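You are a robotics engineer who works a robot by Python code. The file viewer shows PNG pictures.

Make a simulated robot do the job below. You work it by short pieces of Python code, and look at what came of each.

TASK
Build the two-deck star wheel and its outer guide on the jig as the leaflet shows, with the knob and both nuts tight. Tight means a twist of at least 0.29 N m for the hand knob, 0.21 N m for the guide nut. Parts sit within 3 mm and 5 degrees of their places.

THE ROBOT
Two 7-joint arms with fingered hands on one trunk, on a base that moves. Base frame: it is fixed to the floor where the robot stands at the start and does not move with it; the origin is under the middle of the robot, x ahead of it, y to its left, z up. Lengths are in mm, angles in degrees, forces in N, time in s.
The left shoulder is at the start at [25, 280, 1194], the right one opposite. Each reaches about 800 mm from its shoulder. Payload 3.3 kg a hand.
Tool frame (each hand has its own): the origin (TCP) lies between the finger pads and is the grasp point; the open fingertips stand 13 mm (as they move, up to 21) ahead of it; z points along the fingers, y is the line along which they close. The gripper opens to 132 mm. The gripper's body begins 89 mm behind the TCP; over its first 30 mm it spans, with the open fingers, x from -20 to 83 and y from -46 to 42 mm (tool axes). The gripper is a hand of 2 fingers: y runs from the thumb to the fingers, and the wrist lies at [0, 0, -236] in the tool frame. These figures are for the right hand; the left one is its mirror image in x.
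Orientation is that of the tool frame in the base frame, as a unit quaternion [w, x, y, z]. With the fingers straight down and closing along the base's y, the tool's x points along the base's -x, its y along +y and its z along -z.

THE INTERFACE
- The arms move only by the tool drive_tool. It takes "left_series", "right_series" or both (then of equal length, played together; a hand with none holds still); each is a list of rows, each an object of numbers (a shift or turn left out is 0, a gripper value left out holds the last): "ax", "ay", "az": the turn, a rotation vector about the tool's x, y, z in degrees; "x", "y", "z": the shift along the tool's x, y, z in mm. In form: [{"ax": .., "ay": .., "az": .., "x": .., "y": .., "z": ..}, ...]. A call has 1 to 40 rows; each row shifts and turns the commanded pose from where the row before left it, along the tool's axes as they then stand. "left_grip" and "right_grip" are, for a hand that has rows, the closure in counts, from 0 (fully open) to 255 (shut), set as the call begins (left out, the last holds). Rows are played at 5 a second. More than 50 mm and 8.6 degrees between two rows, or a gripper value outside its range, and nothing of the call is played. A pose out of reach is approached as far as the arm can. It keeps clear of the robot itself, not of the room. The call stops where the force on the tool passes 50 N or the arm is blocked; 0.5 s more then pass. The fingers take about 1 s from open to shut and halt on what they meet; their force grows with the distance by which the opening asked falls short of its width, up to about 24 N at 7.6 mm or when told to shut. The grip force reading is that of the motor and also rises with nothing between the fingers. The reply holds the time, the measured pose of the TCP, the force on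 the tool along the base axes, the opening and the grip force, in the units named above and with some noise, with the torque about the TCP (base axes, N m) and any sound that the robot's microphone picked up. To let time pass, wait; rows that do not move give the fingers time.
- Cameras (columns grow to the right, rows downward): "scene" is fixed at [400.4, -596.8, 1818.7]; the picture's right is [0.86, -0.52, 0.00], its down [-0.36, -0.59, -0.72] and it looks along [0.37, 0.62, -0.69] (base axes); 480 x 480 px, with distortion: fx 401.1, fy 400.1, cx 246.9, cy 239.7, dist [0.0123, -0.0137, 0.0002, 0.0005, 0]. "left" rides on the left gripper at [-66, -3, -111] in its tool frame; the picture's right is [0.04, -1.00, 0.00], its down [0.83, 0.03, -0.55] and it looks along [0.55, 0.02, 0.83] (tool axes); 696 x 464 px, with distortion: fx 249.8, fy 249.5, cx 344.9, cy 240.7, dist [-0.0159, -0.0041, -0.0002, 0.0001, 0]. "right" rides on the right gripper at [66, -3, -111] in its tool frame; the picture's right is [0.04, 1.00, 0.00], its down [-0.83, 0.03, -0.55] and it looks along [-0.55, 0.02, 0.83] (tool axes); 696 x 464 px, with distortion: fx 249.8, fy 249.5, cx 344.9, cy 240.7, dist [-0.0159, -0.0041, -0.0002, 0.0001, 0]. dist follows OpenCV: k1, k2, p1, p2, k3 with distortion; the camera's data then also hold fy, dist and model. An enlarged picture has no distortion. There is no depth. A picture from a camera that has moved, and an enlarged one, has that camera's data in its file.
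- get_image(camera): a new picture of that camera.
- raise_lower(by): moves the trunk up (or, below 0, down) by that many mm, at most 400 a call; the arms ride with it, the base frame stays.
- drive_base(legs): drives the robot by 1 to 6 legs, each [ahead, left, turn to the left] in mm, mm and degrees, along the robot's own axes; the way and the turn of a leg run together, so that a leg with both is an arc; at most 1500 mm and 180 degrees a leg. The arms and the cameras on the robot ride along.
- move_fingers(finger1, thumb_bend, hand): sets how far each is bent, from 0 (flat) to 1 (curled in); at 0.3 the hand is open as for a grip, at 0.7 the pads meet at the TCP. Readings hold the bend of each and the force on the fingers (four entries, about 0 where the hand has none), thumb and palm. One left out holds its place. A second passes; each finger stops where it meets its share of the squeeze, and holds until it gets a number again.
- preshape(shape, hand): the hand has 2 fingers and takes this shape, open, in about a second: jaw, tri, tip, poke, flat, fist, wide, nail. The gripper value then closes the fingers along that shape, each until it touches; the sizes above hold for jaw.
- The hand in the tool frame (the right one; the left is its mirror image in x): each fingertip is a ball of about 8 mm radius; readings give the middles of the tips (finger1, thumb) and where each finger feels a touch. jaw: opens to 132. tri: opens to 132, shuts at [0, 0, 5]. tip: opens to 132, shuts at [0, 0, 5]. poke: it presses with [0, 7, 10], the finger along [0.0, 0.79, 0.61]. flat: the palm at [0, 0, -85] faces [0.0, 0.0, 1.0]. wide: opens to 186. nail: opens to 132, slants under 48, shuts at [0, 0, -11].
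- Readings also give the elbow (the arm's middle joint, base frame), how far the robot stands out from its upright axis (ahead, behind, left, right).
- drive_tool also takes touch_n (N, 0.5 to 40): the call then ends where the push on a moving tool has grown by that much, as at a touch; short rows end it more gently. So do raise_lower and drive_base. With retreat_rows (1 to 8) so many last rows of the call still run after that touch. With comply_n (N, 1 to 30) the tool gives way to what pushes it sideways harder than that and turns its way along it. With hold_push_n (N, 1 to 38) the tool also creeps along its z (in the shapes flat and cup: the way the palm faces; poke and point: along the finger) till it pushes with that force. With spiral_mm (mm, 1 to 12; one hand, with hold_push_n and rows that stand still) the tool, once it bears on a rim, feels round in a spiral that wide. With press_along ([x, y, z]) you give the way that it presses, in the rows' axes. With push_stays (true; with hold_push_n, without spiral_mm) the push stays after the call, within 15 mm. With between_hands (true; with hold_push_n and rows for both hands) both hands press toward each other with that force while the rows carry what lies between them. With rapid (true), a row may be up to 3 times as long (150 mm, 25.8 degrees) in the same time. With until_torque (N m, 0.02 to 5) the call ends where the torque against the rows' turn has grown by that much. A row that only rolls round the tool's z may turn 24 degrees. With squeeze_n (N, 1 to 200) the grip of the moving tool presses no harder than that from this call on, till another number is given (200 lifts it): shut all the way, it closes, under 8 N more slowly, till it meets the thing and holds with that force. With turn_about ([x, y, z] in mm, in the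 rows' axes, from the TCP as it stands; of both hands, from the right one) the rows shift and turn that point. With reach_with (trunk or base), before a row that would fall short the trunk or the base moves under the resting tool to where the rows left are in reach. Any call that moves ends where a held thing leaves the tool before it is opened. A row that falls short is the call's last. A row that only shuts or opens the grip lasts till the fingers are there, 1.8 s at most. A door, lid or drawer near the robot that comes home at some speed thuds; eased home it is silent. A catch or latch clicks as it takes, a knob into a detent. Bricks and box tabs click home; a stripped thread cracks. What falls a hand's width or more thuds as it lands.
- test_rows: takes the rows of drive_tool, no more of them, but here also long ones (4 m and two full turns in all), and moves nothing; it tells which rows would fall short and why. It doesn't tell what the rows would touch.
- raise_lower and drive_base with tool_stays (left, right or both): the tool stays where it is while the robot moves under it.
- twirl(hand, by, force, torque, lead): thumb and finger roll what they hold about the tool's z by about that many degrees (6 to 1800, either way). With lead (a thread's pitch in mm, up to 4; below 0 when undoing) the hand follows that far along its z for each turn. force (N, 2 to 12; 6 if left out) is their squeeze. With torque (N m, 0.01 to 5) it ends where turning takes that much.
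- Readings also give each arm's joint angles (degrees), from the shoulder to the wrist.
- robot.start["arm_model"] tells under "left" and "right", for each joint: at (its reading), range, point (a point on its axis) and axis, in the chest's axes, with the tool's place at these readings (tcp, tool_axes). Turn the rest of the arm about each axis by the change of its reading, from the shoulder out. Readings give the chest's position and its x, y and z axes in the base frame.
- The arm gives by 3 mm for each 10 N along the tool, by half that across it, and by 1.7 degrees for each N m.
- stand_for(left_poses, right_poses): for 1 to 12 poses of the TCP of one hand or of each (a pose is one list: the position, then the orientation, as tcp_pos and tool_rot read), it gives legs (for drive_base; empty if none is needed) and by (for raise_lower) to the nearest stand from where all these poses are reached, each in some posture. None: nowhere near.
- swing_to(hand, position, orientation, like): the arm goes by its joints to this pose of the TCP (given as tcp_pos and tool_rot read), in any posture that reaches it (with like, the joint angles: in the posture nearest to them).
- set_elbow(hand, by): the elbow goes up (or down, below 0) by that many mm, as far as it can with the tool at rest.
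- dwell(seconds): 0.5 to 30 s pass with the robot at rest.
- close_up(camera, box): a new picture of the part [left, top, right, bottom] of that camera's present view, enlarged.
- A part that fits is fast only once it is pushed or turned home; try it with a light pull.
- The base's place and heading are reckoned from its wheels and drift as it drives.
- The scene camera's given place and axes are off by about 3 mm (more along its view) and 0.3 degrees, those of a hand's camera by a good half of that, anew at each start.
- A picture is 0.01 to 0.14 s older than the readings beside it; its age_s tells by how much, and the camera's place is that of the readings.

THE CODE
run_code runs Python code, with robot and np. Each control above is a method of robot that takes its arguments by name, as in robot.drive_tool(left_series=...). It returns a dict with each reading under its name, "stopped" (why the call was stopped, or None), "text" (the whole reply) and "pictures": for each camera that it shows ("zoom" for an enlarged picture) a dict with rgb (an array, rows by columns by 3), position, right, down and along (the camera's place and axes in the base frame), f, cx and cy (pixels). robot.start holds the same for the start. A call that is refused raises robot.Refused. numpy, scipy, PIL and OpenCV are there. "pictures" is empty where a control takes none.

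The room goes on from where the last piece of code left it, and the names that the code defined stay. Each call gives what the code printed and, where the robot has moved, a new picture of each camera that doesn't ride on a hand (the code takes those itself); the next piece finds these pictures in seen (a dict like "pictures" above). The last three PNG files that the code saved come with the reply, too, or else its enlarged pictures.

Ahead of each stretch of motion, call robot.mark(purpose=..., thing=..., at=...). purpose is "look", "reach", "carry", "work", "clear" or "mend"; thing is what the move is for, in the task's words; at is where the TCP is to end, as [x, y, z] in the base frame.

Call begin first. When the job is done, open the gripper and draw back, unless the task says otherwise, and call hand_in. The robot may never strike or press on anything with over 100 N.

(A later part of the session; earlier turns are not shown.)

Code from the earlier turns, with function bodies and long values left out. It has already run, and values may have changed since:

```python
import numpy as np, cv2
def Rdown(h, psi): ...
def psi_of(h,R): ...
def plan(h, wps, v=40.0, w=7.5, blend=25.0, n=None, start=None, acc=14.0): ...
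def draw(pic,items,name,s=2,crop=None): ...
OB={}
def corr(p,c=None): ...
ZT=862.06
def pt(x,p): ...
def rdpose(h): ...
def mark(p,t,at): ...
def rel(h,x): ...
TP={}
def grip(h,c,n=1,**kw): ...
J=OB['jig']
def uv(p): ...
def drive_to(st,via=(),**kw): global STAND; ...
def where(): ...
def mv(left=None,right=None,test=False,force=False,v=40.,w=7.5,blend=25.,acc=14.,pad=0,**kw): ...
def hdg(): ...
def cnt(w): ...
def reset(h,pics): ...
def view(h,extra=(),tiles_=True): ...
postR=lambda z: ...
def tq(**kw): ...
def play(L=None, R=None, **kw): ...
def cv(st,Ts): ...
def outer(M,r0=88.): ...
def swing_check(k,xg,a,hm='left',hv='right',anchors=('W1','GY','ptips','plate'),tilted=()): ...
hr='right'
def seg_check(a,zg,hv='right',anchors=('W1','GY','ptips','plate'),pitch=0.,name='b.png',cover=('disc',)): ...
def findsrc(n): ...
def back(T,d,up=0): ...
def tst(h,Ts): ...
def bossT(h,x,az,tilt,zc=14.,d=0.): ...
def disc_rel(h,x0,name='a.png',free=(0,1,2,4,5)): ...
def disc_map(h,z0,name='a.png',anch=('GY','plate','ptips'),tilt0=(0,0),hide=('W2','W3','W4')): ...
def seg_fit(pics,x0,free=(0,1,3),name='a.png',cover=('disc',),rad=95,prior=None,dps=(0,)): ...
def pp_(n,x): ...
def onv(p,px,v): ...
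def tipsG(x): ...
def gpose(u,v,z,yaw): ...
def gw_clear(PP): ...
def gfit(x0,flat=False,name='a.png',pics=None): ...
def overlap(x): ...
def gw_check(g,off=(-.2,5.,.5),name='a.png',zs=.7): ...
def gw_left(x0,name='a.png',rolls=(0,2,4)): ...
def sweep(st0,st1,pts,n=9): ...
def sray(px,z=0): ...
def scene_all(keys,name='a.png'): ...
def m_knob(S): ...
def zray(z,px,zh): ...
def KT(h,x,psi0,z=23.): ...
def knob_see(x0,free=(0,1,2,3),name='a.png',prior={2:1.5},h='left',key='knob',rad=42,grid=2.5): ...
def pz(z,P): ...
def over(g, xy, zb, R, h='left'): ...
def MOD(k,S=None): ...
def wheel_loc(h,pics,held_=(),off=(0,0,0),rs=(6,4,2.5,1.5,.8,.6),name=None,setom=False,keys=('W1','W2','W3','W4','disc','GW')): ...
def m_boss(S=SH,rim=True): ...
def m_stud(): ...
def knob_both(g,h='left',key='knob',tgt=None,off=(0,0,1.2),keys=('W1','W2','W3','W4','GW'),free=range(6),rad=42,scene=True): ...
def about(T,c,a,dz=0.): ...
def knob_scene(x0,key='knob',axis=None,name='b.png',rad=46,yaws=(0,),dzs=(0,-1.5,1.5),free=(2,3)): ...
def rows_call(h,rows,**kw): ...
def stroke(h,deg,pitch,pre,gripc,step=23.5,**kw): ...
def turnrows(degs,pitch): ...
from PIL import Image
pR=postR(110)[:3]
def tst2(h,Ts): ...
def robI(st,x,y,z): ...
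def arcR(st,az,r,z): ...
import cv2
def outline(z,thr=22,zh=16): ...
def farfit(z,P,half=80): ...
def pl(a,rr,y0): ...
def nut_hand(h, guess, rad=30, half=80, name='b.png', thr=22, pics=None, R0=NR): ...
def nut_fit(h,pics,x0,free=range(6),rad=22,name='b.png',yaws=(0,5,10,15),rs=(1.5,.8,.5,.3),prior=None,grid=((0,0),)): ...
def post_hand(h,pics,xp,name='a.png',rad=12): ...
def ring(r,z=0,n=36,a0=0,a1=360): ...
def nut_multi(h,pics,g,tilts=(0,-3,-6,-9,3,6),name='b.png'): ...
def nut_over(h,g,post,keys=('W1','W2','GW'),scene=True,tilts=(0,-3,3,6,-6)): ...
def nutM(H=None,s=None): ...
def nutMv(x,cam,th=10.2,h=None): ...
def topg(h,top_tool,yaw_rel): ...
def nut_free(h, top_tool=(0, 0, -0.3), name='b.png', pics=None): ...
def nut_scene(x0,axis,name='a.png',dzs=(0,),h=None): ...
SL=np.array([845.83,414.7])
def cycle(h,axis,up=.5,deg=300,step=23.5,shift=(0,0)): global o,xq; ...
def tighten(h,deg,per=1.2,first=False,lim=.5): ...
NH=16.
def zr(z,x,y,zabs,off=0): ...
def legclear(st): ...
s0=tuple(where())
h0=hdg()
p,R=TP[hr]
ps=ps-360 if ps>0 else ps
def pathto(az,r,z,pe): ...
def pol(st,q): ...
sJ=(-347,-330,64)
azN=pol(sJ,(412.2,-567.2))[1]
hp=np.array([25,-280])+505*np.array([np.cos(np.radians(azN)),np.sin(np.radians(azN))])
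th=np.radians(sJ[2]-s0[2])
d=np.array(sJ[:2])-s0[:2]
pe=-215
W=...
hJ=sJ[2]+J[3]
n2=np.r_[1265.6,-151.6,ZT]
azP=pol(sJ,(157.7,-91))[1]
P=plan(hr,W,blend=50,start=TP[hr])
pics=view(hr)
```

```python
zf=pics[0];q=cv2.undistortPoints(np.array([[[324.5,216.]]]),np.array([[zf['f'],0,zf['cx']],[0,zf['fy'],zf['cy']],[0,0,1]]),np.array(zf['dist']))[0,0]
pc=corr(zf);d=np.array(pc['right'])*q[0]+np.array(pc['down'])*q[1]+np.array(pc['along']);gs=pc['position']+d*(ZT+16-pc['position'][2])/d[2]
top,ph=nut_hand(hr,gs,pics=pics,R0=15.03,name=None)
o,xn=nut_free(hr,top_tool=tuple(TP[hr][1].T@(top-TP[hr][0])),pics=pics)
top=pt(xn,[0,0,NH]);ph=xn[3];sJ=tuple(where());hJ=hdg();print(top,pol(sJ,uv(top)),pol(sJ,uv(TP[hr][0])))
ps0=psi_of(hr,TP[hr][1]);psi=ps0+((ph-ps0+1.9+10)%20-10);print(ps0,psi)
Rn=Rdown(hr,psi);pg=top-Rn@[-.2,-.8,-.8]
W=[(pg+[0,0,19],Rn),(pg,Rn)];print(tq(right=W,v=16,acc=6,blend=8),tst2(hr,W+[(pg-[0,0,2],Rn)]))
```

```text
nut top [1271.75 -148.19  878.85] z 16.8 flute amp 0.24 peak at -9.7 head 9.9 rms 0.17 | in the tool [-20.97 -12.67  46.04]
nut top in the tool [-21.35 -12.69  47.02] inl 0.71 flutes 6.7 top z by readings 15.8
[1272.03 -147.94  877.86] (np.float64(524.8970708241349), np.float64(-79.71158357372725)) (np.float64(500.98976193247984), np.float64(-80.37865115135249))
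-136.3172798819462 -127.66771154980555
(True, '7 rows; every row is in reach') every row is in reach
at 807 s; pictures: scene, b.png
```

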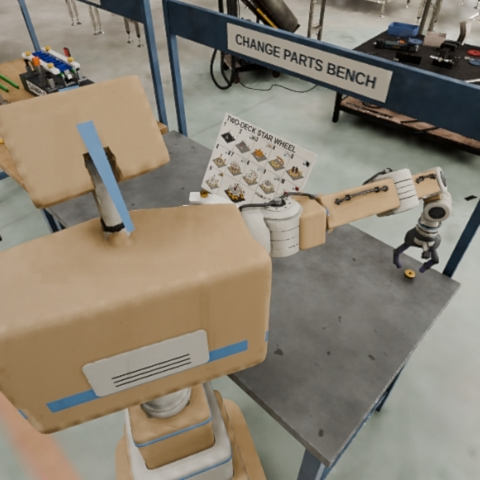

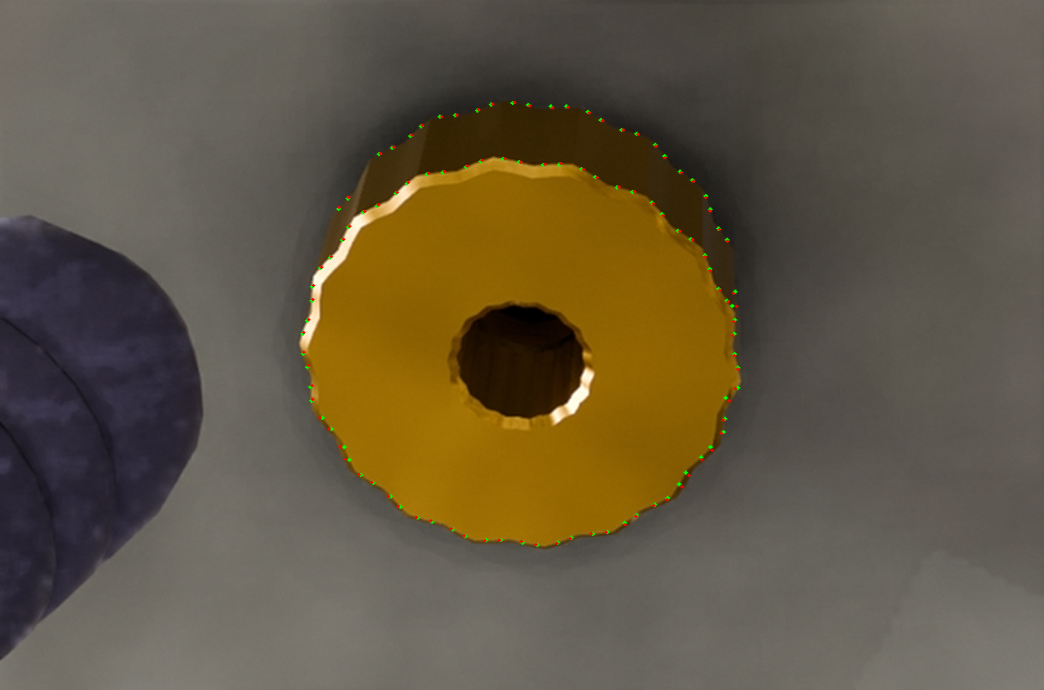

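```python
mark('reach','second brass guide nut',pg)
r=mv(right=W,v=16,acc=6,blend=8,right_grip=cnt(46))
o,xn=nut_free(hr,top_tool=(-.2,-.8,-.8))
```

```text
7 rows t 808.5 stopped: None
right [1271.26 -147.58  875.8 ] psi -127.7 F [0.8, 0.5, 0.5] T [0.04, 0.05, 0.01] w 44.9 gf 0.1 tips [[-0.1, 31.9, 5.5], [-0.5, -31.8, 4.6]] ff [0.0, 0.1] q [46, 74, -126, 19, -20, 58, 20]
  > right joints allow a turn about the tool's z of: [150.0, -230.0]
  > stops so far: 1, the hardest at 53 N
nut top in the tool [-3.43 -1.4   1.96] inl 0.84 flutes 18.2 top z by readings 12.1
at 809 s; pictures: scene, b.png
```

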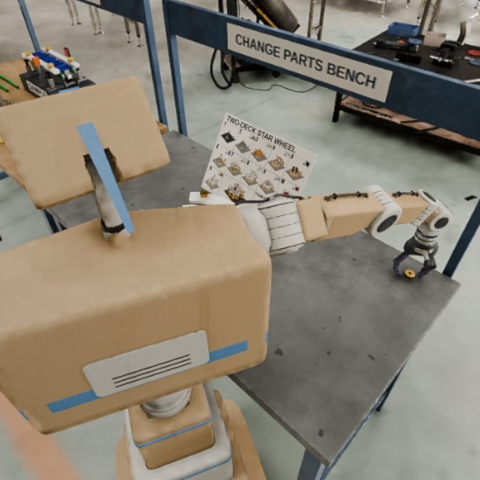

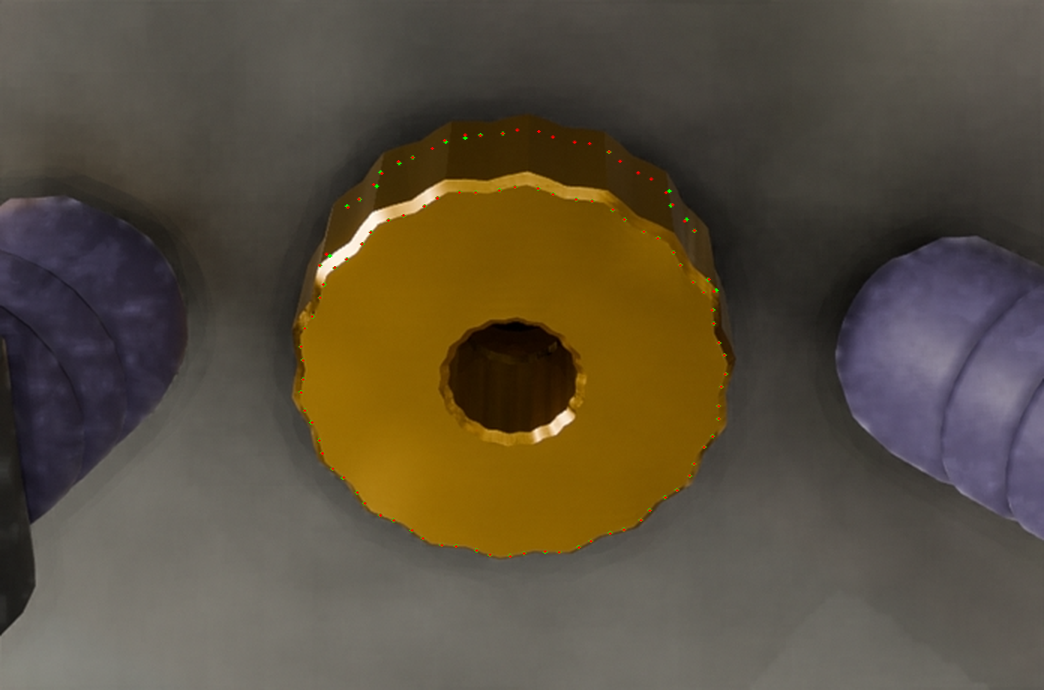

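```python
pics=view(hr);reset(hr,pics)
top,ph=nut_hand(hr,TP[hr][0]+TP[hr][1]@[-1,-1.4,-1.5],pics=pics,R0=15.03,half=70,name=None)
o,xn=nut_free(hr,top_tool=tuple(TP[hr][1].T@(top-TP[hr][0])),pics=pics)
```

```text
nut top [1272.23 -147.95  878.05] z 16.0 flute amp 0.24 peak at -9.5 head 9.9 rms 0.17 | in the tool [-0.81 -1.47 -1.93]
nut top in the tool [-0.92 -1.43 -1.46] inl 0.76 flutes 18.2 top z by readings 15.5
at 809 s; pictures: b.png
```

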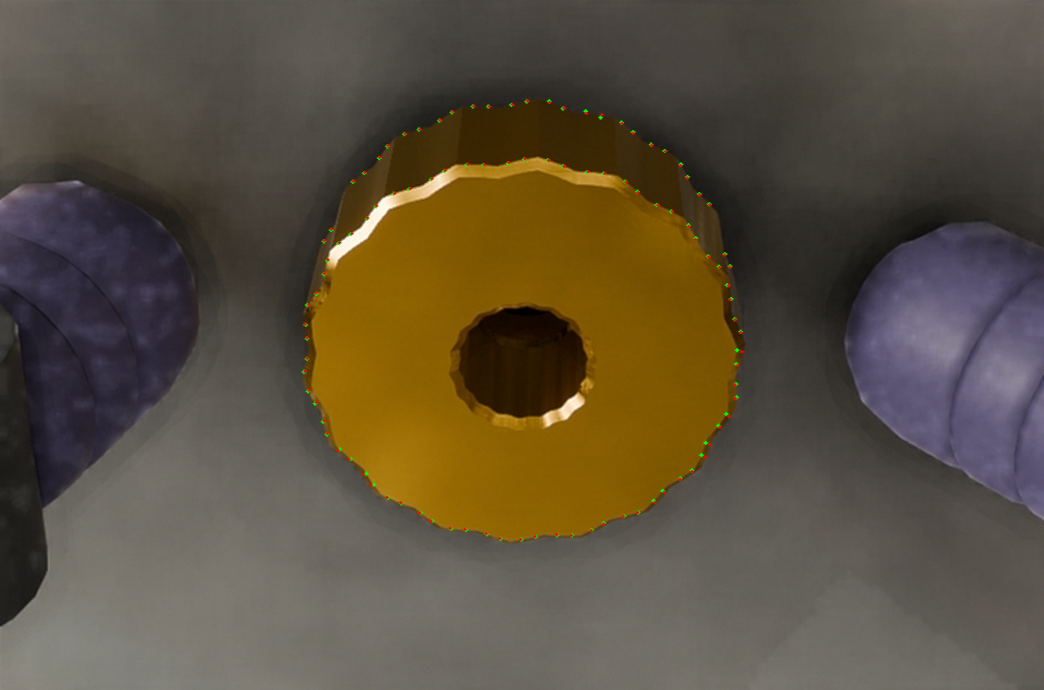

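```python
r=grip(hr,cnt(19),n=2)
o,xn=nut_free(hr,top_tool=(-.9,-1.2,-1.6))
p,R=TP[hr];pn=psi_of(hr,R)-hJ;print(pn);pp=12
azN=pol(sJ,uv(p))[1];rP,azP=pol(sJ,(157.7,-91));print(azN,rP,azP)
W=[(arcR(sJ,azN,520,45),R)]+[(arcR(sJ,azN+(azP-azN)*f,r_,z_),Rdown(hr,hJ+pn+(pp-pn)*k)) for f,k,r_,z_ in((.12,.12,490,90),(.4,.45,455,150),(.7,.75,430,180))]+[(pR+[0,0,68],Rdown(hr,hJ+pp))]
print([uv(w[0]).round() for w in W],tq(right=W,blend=40,w=8.3))
```

```text
t 809.7 stopped: None
right [1271.56 -147.49  875.7 ] psi -127.7 F [-0.4, -0.2, -0.6] T [-0.01, -0.02, 0.03] w 25.3 gf 19.8 tips [[-0.2, 19.8, 4.7], [-0.1, -18.5, 3.1]] ff [18.0, 18.0] q [46, 74, -126, 19, -20, 58, 19]
  > left_mean force: [0.06, 0.02, -0.12]
  > right_mean force: [-0.28, 0.05, 0.1]
  > right_touch: [[-0.2, 14.3, 5.6], [-0.1, -14.3, 3.6]]
  > right joints allow a turn about the tool's z of: [150.0, -230.0]
  > stops so far: 1, the hardest at 53 N
nut top in the tool [-0.92 -0.48 -2.47] inl 0.78 flutes 17.1 top z by readings 16.4
-207.08460229263153
-79.67532590710807 411.8174515455098 -10.255477583246677
[array([ 415., -564.]), array([ 400., -486.]), array([ 359., -328.]), array([ 275., -189.]), array([158., -91.])] (True, '31 rows; every row is in reach')
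at 810 s; pictures: scene, b.png
```

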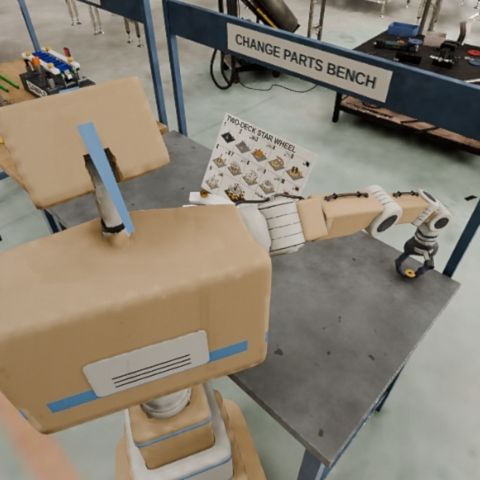

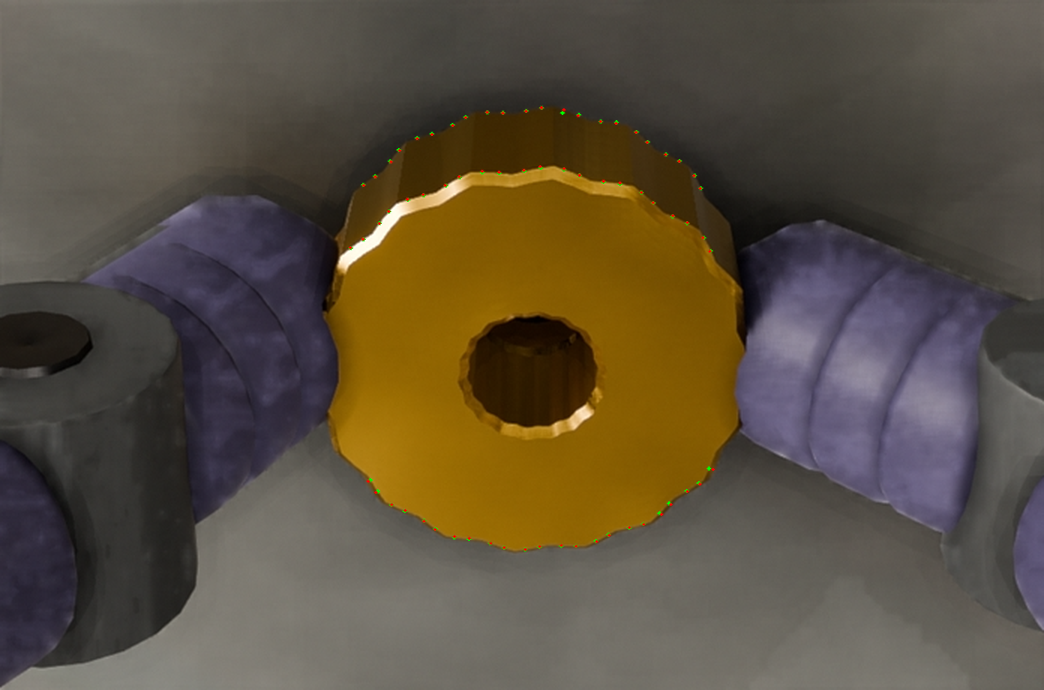

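```python
W=[(arcR(sJ,azN,520,45),R)]+[(arcR(sJ,azN+(azP-azN)*f,r_,z_),Rdown(hr,hJ+pn+(pp-pn)*k)) for f,k,r_,z_ in((.12,.12,482,90),(.4,.45,435,150),(.7,.75,412,178))]+[(pR+[0,0,68],Rdown(hr,hJ+pp))]
ok=tq(right=W,blend=40,w=8.);print([uv(w[0]).round() for w in W],ok)
if ok[0]:
    g=topg(hr,tuple(o),17.1)
    mark('carry','second brass guide nut',W[-1][0])
    r=mv(right=W,blend=40,w=8.,acc=10)
    pics=view(hr);O=wheel_loc(hr,pics,keys=('W1','W2','W3','W4','GW'),rs=(12,9,6,4,2.5,1.5,.8,.6),name='c.png')
    xn=nut_multi(hr,pics,g,tilts=(0,-3,3));zp=post_hand(hr,pics,postR(117)[:3])
```

```text
[array([ 415., -564.]), array([ 392., -485.]), array([ 339., -332.]), array([ 260., -199.]), array([158., -91.])] (True, '32 rows; every row is in reach')
33 rows t 817.2 stopped: None
right [ 895.2   240.36 1040.  ] psi 91.1 F [0.3, 1.0, -0.9] T [0.02, -0.01, 0.02] w 24.2 gf 16.4 tips [[-0.2, 19.8, 4.7], [-0.1, -18.5, 3.1]] ff [15.2, 15.2] q [114, 39, -124, 89, -72, 19, -145]
  > right_touch: [[0.0, 15.1, 5.0], [-0.6, -12.7, 4.6]]
  > right joints allow a turn about the tool's z of: [320.0, -30.0]
  > stops so far: 1, the hardest at 53 N
loc right [ 893.78  240.   1042.09] psi 91.14 lean [-0.26  0.04] | -readings [-0.6   0.24  1.16] [ 0.19  0.17 -0.11] | -planned [-0.6   0.24  1.16] | {'W1': (75, 0.15), 'W2': (59, 0.58), 'W3': (0, None), 'W4': (40, 0.08), 'GW': (90, 0.12)}
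nut [ 893.11  239.15 1028.3   107.93   -0.77    0.14] inl 54/68 med 0.027 | in the tool: base [-0.85 -0.62 13.79] top [-1.03 -0.59 -2.21] axis [ -0.7   0.1 -57.3]
at 817 s; pictures: scene, c.png, b.png, a.png
```

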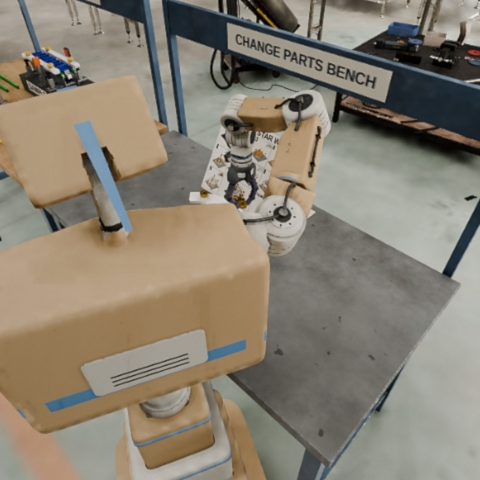

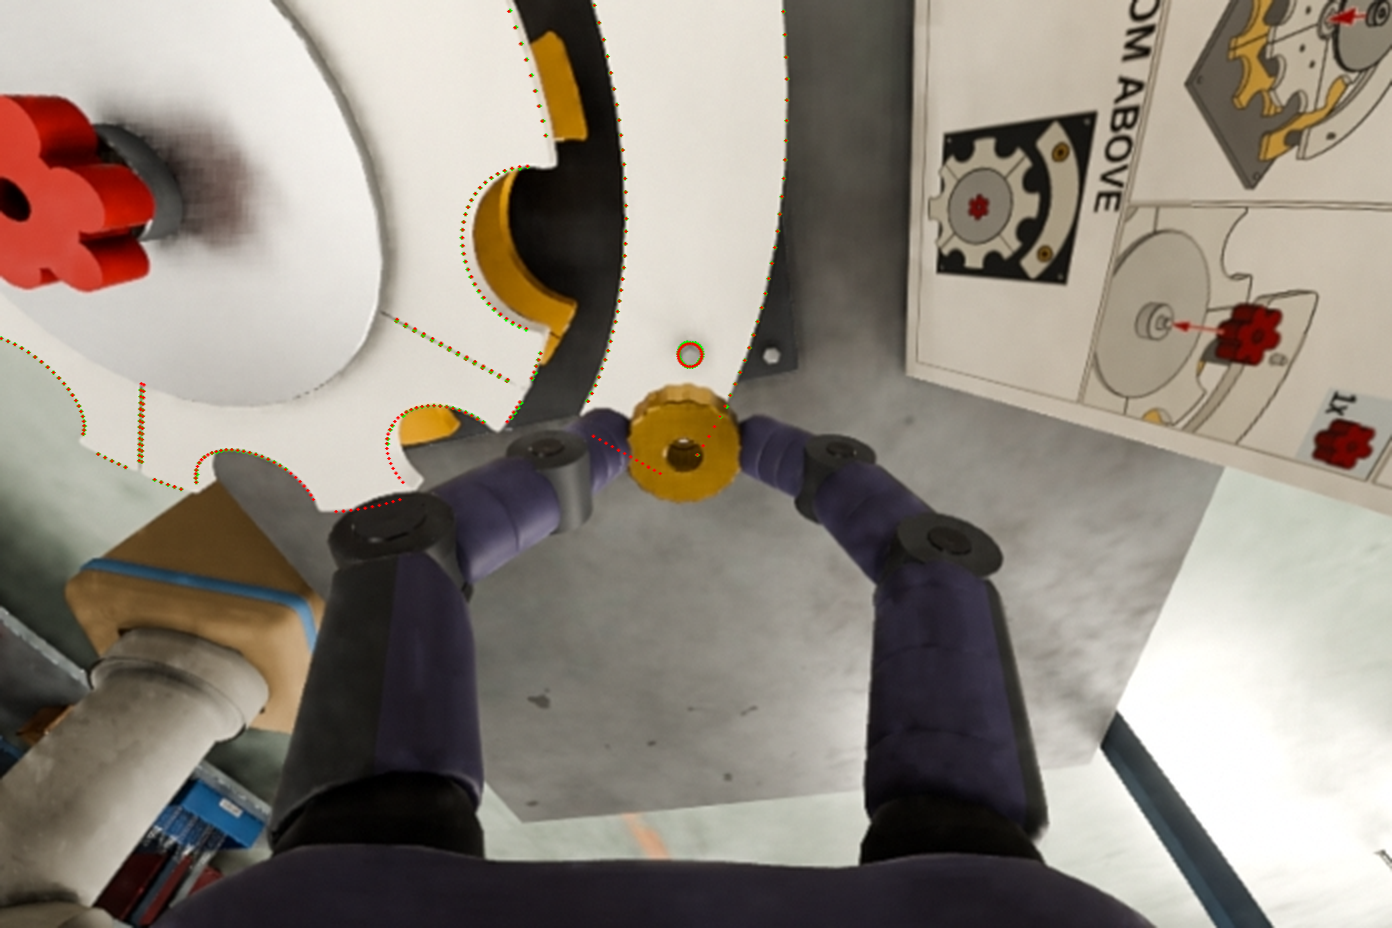

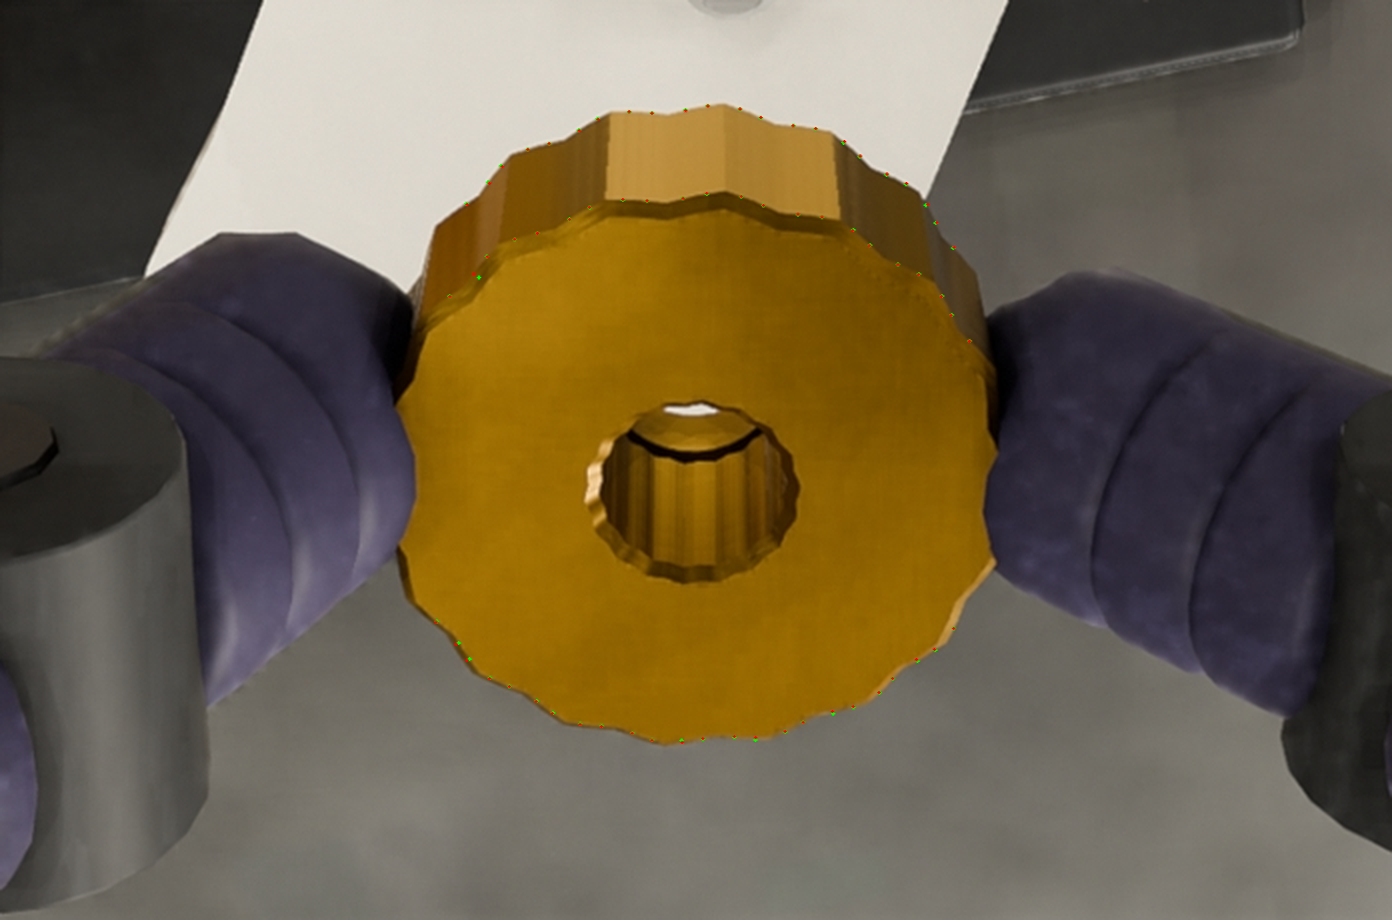

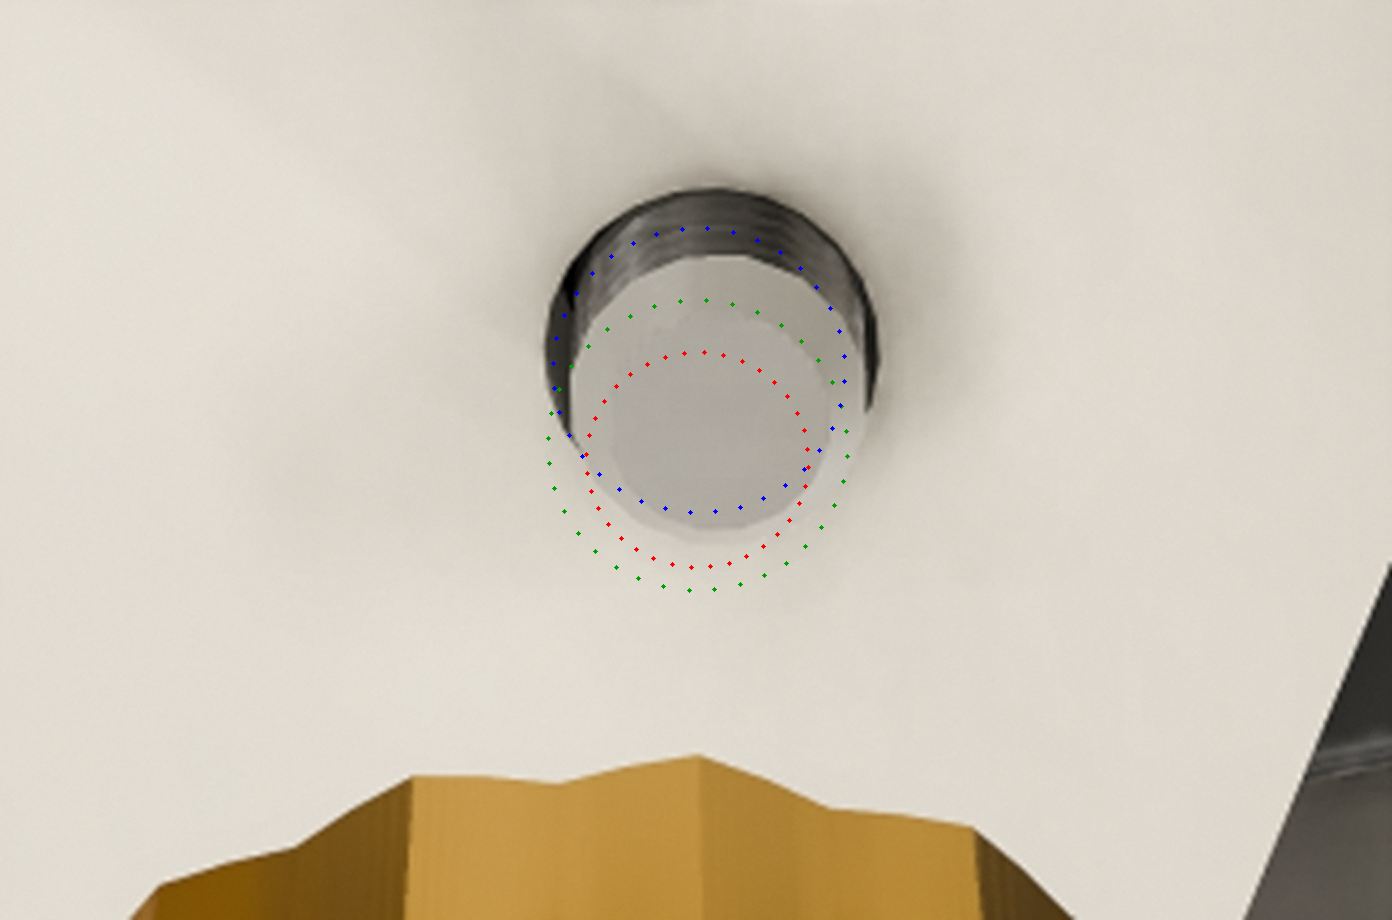

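```python
PR=zray(zp,((720+.5)/2-.5,(420+.5)/2-.5),117);print(PR,uv(PR))
g=rel(hr,xn);Rt=Rdown(hr,psi_of(hr,TP[hr][1]));gb=np.array([-.9,-.6,13.8])
T=(np.r_[PR[:2],ZT+120.5]-Rt@gb,Rt)
mark('carry','second brass guide nut',T[0])
r=mv(right=[T],v=14,acc=6,right_grip=cnt(17))
OFF=(-.6,.24,1.)
xn,pics=nut_over(hr,g,PR,keys=('W1','W4','W2','GW'),scene=False,tilts=(0,));draw(pics[0],[(MOD(k),OB[k]) for k in('W1','W4','W2','GW')],'a.png')
```

```text
[894.71 241.22 979.06] [158.4  -90.17]
6 rows t 818.7 stopped: None
right [896.21 241.44 996.5 ] psi 91.6 F [0.0, -0.3, -1.5] T [-0.03, 0.01, 0.02] w 24.3 gf 23.1 tips [[-0.2, 19.8, 4.7], [-0.1, -18.5, 3.1]] ff [22.1, 22.1] q [108, 39, -125, 87, -67, 14, -145]
  > right_touch: [[0.4, 14.9, 4.9], [0.5, -14.4, 3.5]]
  > right joints allow a turn about the tool's z of: [320.0, -30.0]
  > stops so far: 1, the hardest at 53 N
loc right [895.71 242.46 998.2 ] psi 91.67 lean [ 0.33 -0.31] | -readings [-0.7   1.49  1.46] [-0.6  -0.27  0.02] | -planned [-0.7   1.49  1.46] | {'W1': (53, 0.08), 'W4': (15, 0.06), 'W2': (53, 0.48), 'GW': (71, 0.11)}
nut [895.05 241.79 985.14 108.03  -0.59   0.28] inl 62/68 med 0.010 | in the tool: base [-0.57 -0.75 13.06] top [-0.8  -0.54 -2.93] axis [ -0.8   0.8 -57.3]
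off the post, in the tool [ 0.53  0.39 -6.08] base z 123.1 tilt [-0.6  0.3]
at 819 s; pictures: scene, b.png, a.png
```

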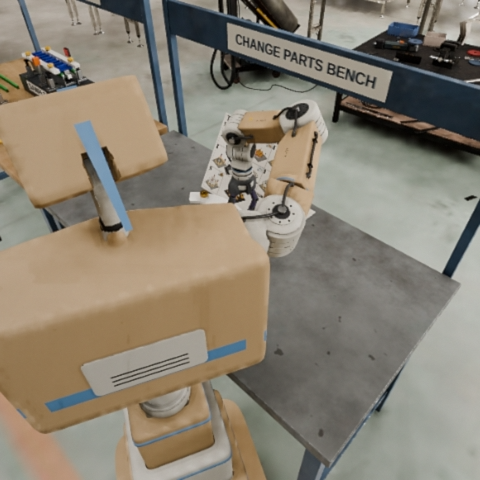

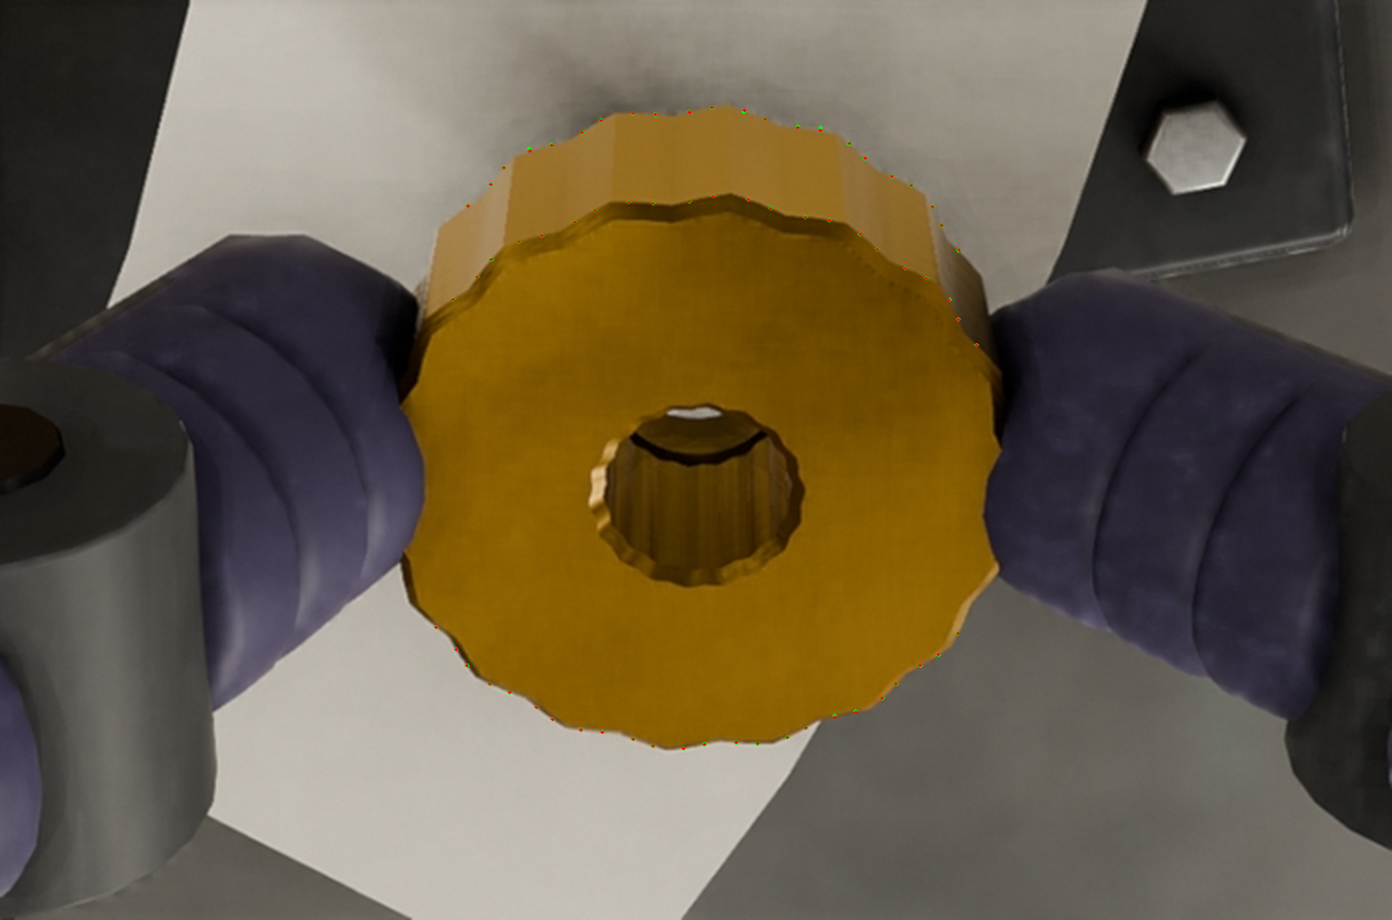

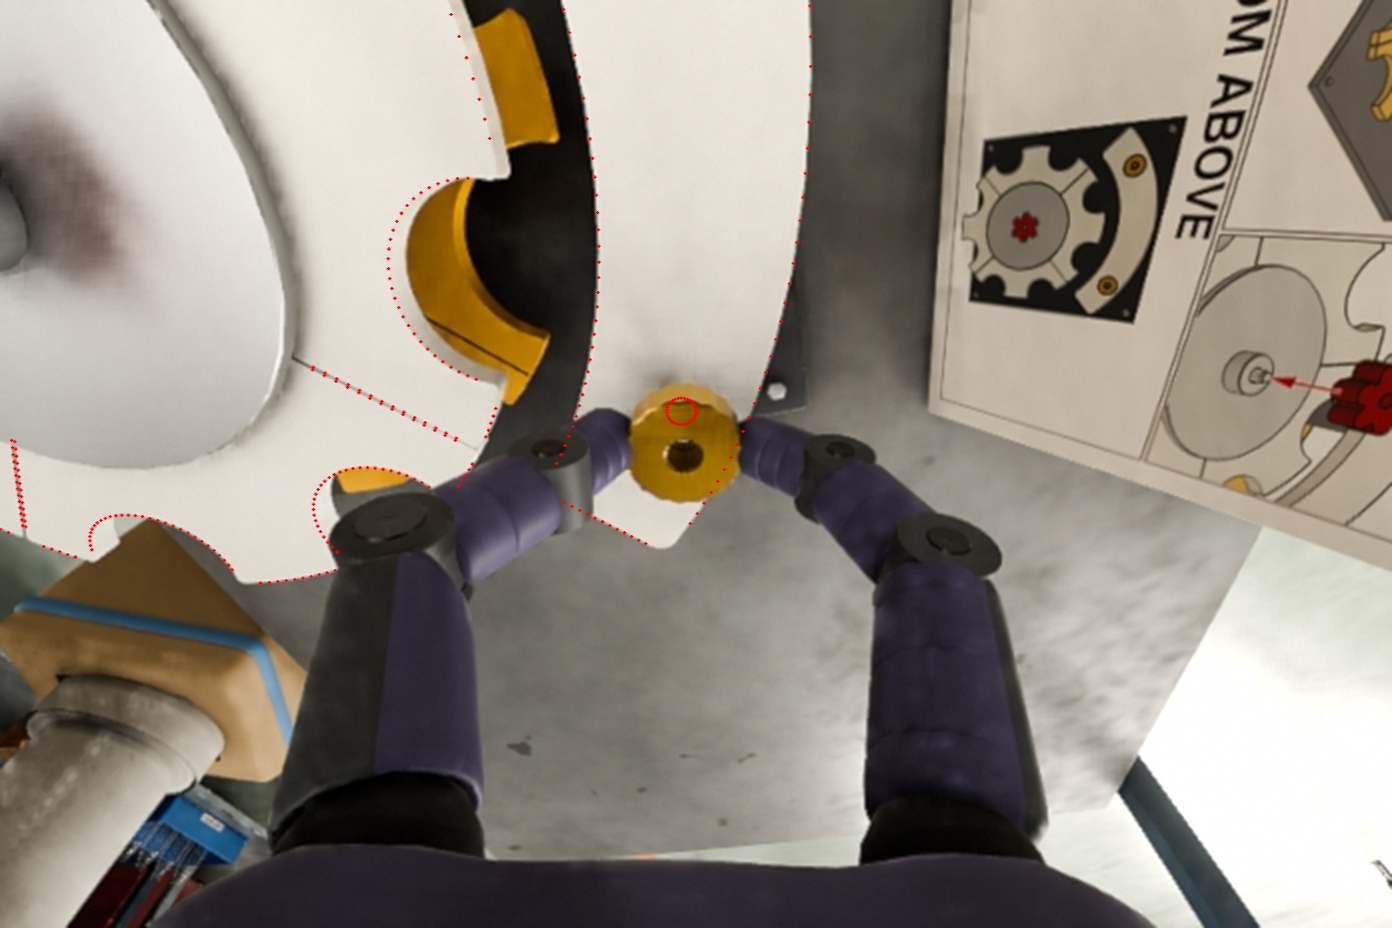

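```python
g=rel(hr,xn);z0=rdpose(hr)[0].copy()
mark('carry','second brass guide nut',TP[hr][0]-[0,0,7])
r=rows_call(hr,[dict(x=-.3,y=-.3,z=2.)]+[dict(z=1.3)]*7,touch_n=3.)
print('sank',(z0-rdpose(hr)[0]).round(2))
OFF=(-.7,1.4,1.4)
xn,pics=nut_over(hr,g,PR,keys=('W1','W4','W2','GW'),scene=False)
```

```text
t 820.6 stopped: stopped in row 7 (right hand): the force on the tool changed by as much as was asked; the commanded pose now lies on the row's line, as far along as the tool got
right [895.4  240.36 988.9 ] psi 91.6 F [-1.5, 0.5, 1.5] T [0.0, -0.01, -0.04] w 24.6 gf 23.3 tips [[-0.2, 19.8, 4.7], [-0.1, -18.5, 3.1]] ff [22.2, 23.6] q [107, 39, -125, 87, -66, 14, -145]
  > right_touch: [[0.3, 15.4, 5.4], [-0.4, -13.5, 3.4]]
  > right joints allow a turn about the tool's z of: [320.0, -30.0]
  > stops so far: 1, the hardest at 53 N
  > stopped in row 7 (right hand): the force on the tool changed by as much as was asked; the commanded pose now lies on the row's line, as far along as the tool got
sank [0.82 1.09 7.6 ]
loc right [895.31 243.08 991.14] psi 91.68 lean [ 0.38 -0.54] | -readings [0.24 2.77 1.18] [-0.79 -0.21 -0.06] | -planned [0.24 2.77 1.18] | {'W1': (48, 0.11), 'W4': (6, 0.06), 'W2': (46, 0.17), 'GW': (65, 0.12)}
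nut [894.58 242.28 978.26 108.04   0.4   -0.07] inl 63/67 med 0.011 | in the tool: base [-0.65 -0.83 12.89] top [-0.7  -0.78 -3.11] axis [ -0.2   0.2 -57.3]
off the post, in the tool [ 1.08 -0.1   0.79] base z 116.2 tilt [ 0.4 -0.1]
at 821 s; pictures: scene, b.png
```

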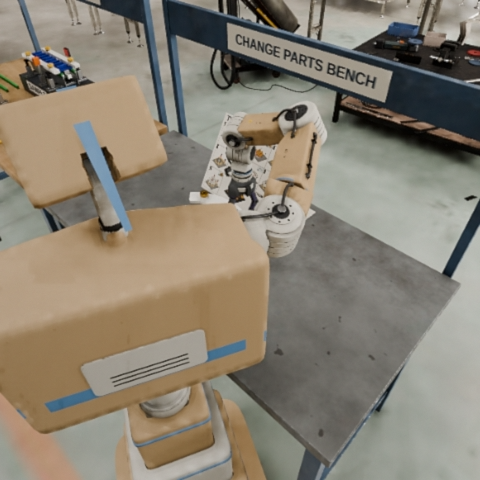

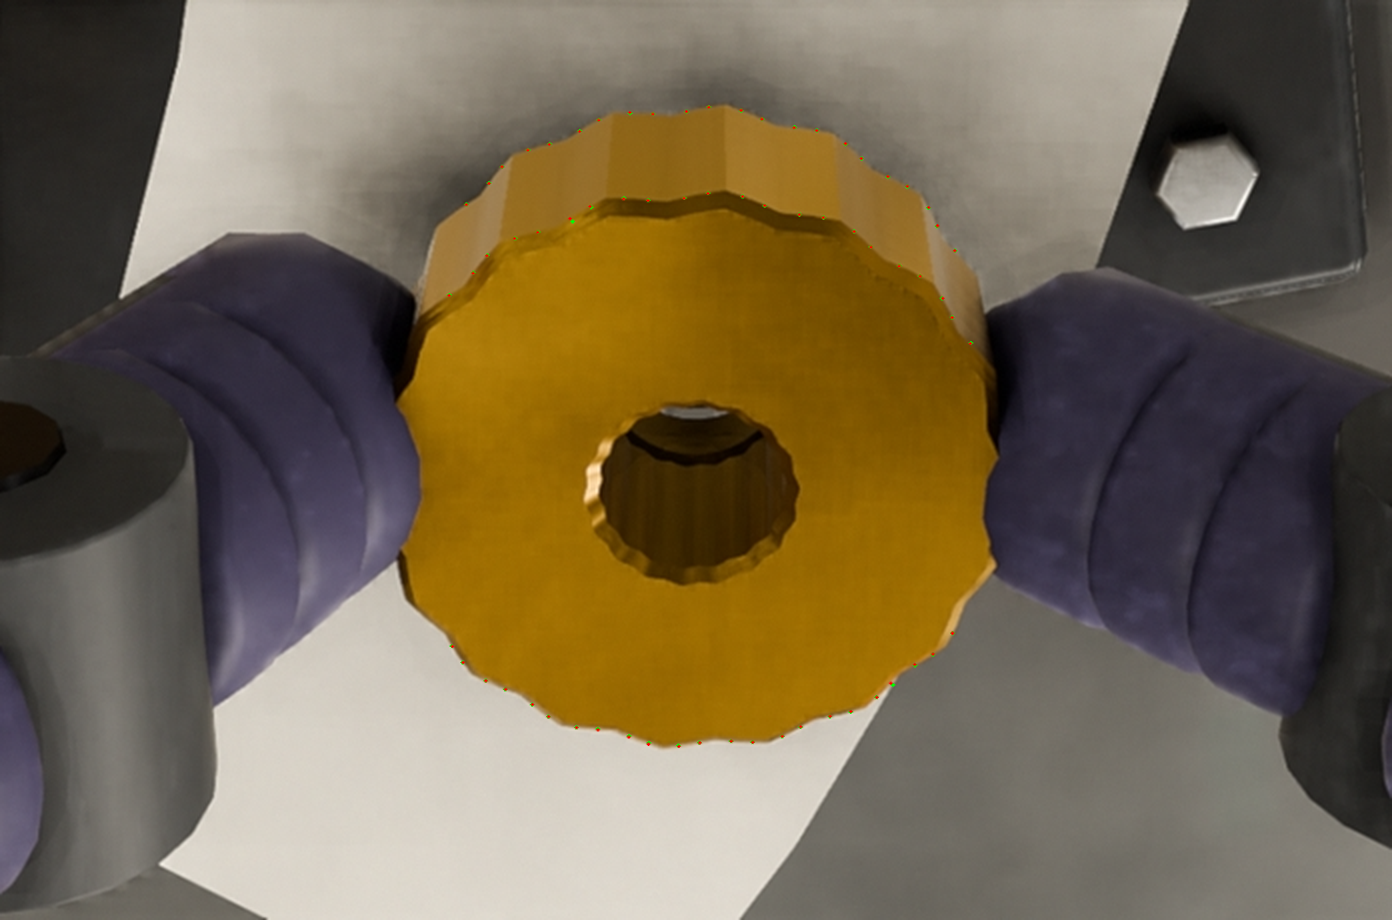

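```python
g=rel(hr,xn);z0=rdpose(hr)[0].copy();AXR=xn[:3].copy()
mark('work','second brass guide nut',TP[hr][0])
degs=[8,14,18]+[20]*12+[18,12];print(sum(degs))
print(robot.test_rows(right_series=[dict(az=float(a)) for a in degs])['text'][:200])
r=rows_call(hr,[dict(az=float(a)) for a in degs],hold_push_n=3.,turn_about=[-.55,-.6,0],until_torque=.15)
print('moved',(rdpose(hr)[0]-z0).round(2))
OFF=(0,1.,1.)
xn,pics=nut_over(hr,g,AXR,keys=('W1','W2','W3','W4','GW'),scene=False)
```

```text
310
every row is in reach
right fingertips at the last pose, as now bent (base frame): [[913.0, 267.0, 984.0], [889.0, 236.0, 985.0]]
t 824.5 stopped: None
right [894.81 241.27 988.4 ] psi 141.2 F [1.7, 1.4, 2.8] T [0.01, 0.0, 0.02] w 24.6 gf 23.5 tips [[0.2, 19.7, 5.5], [-0.1, -18.5, 3.1]] ff [24.6, 22.4] q [92, 42, -96, 81, -85, 1, 157]
  > right_touch: [[0.3, 15.0, 3.9], [0.5, -13.0, 4.8]]
  > right joints allow a turn about the tool's z of: [10.0, -340.0]
  > stops so far: 1, the hardest at 53 N
moved [-0.58  0.91 -0.5 ]
loc right [893.95 242.85 989.79] psi 141.24 lean [ 0.34 -0.06] | -readings [-1.17  1.59  1.15] [-0.15 -0.18 -0.01] | -planned [-1.17  1.59  1.15] | {'W1': (56, 0.06), 'W2': (55, 0.9), 'W3': (0, None), 'W4': (0, None), 'GW': (68, 0.12)}
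nut [893.98 241.61 977.16 158.    -0.09   0.12] inl 59/68 med 0.017 | in the tool: base [-0.74 -0.99 12.64] top [-0.84 -0.91 -3.36] axis [ -0.4   0.3 -57.3]
off the post, in the tool [ 0.05 -0.91  1.1 ] base z 115.1 tilt [-0.1  0.1]
at 825 s; pictures: scene, b.png
```

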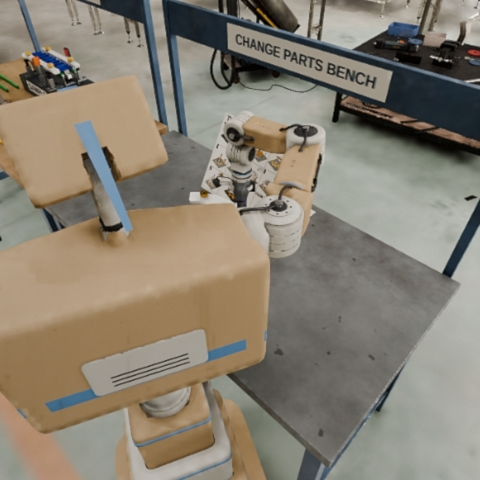

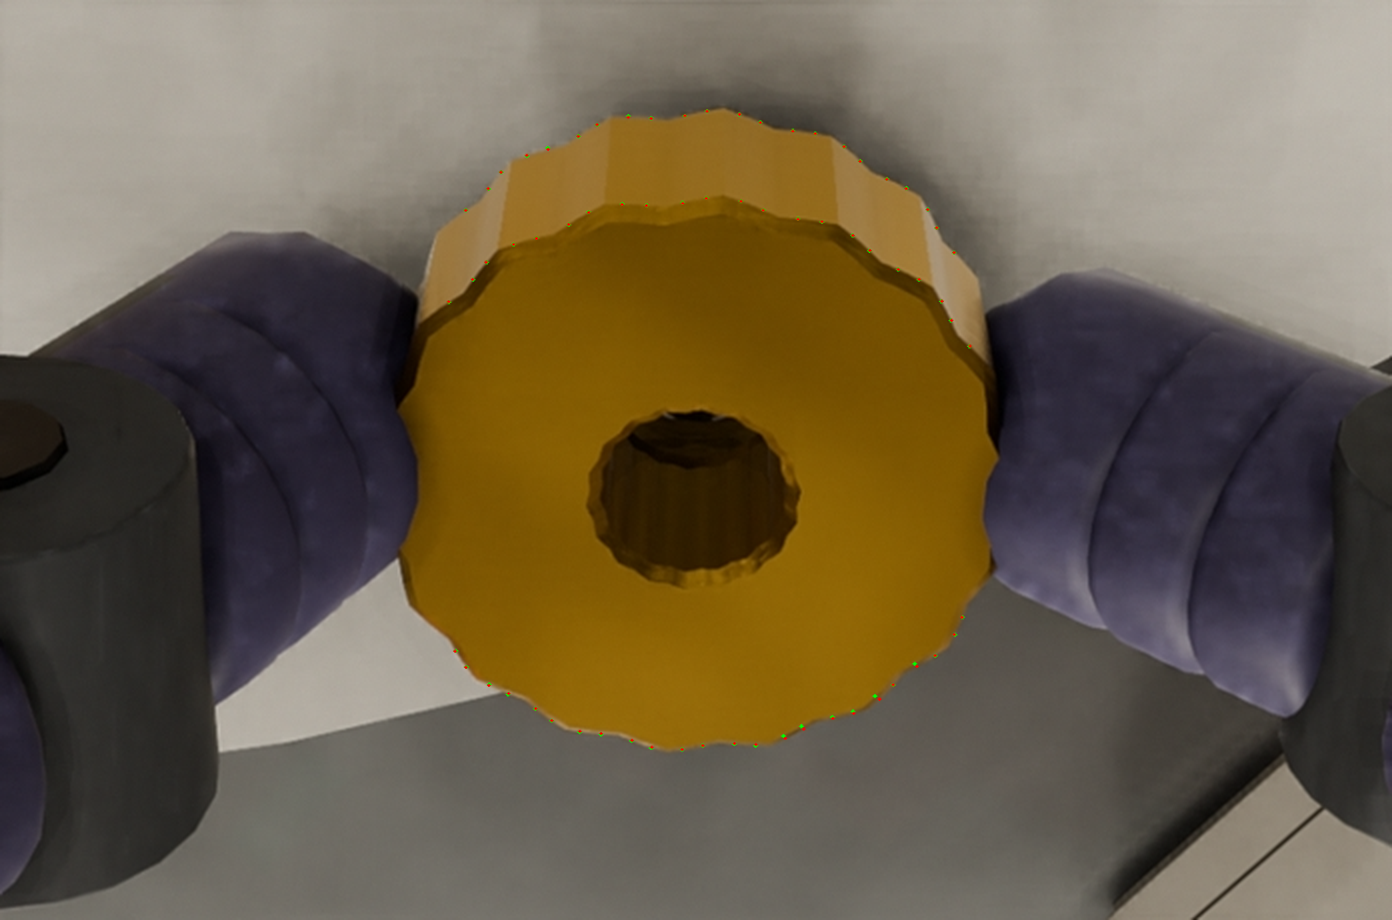

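```python
def cycle2(h,up=.3,deg=320,wb=320,step=23.5,shift=(0,0),degs=None):
    global o,xn
    mark('work','second brass guide nut',TP[h][0])
    r=stroke(h,-wb,0,[dict(x=shift[0],y=shift[1],z=-up)],cnt(42))
    pics=view(h);wheel_loc(h,pics,keys=('W1','W4','W2','GW'),rs=(5,3,2,1.2,.8,.6),off=OFF)
    o,xn=nut_free(h,top_tool=(-.4,-.8,-1.5),pics=pics)
    if np.hypot(o[0]+.3,o[1]+.7)>1.3 or not -3<o[2]<.5:print('look first');return False
    if degs is None:r=stroke(h,deg,1.25,[dict(x=0)]*2,cnt(21),step=step,until_torque=.11)
    else:r=rows_call(h,[dict(x=0)]*2+turnrows(degs,1.25),**{h+'_grip':cnt(21)},until_torque=.11)
    return not r['stopped']
print(robot.test_rows(right_series=[dict(z=-3.4)]+[dict(az=-20.)]*16+[dict(az=20.,z=.07)]*16)['text'][:200])
OFF=(-.5,1.5,1.2)
ok=cycle2(hr,up=3.2,shift=(-.4,-.2))
```

```text
every row is in reach
right fingertips at the last pose, as now bent (base frame): [[912.0, 266.0, 984.0], [889.0, 236.0, 985.0]]
t 828.2 stopped: None
right [896.32 241.74 991.6 ] psi 101.8 F [0.7, 0.3, -0.8] T [-0.01, 0.02, -0.01] w 43.3 gf 0.1 tips [[0.1, 29.0, 4.8], [0.4, -30.2, 4.1]] ff [0.1, 0.1] q [108, 38, -127, 87, -65, 15, -155]
  > right joints allow a turn about the tool's z of: [330.0, -20.0]
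  > stops so far: 1, the hardest at 53 N
loc right [894.87 242.09 992.27] psi 101.57 lean [ 0.33 -0.55] | -readings [-1.08  1.17  0.69] [-0.36 -0.14 -0.23] | -planned [-1.08  1.17  0.69] | {'W1': (61, 0.06), 'W4': (0, None), 'W2': (54, 0.66), 'GW': (67, 0.13)}
nut top in the tool [-0.09 -0.5  -0.92] inl 0.90 flutes 16.9 top z by readings 131.1
t 832.6 stopped: None
right [896.89 239.83 989.2 ] psi 141.4 F [1.2, 1.5, -0.6] T [0.02, -0.01, 0.02] w 28.0 gf 22.5 tips [[0.1, 19.8, 4.4], [1.1, -20.4, 2.4]] ff [20.9, 18.7] q [102, 41, -114, 85, -74, 10, 162]
  > right_touch: [[-1.1, 14.8, 3.8], [0.6, -14.7, 2.8]]
  > right joints allow a turn about the tool's z of: [10.0, -340.0]
  > stops so far: 1, the hardest at 53 N
at 833 s; pictures: scene, b.png
```

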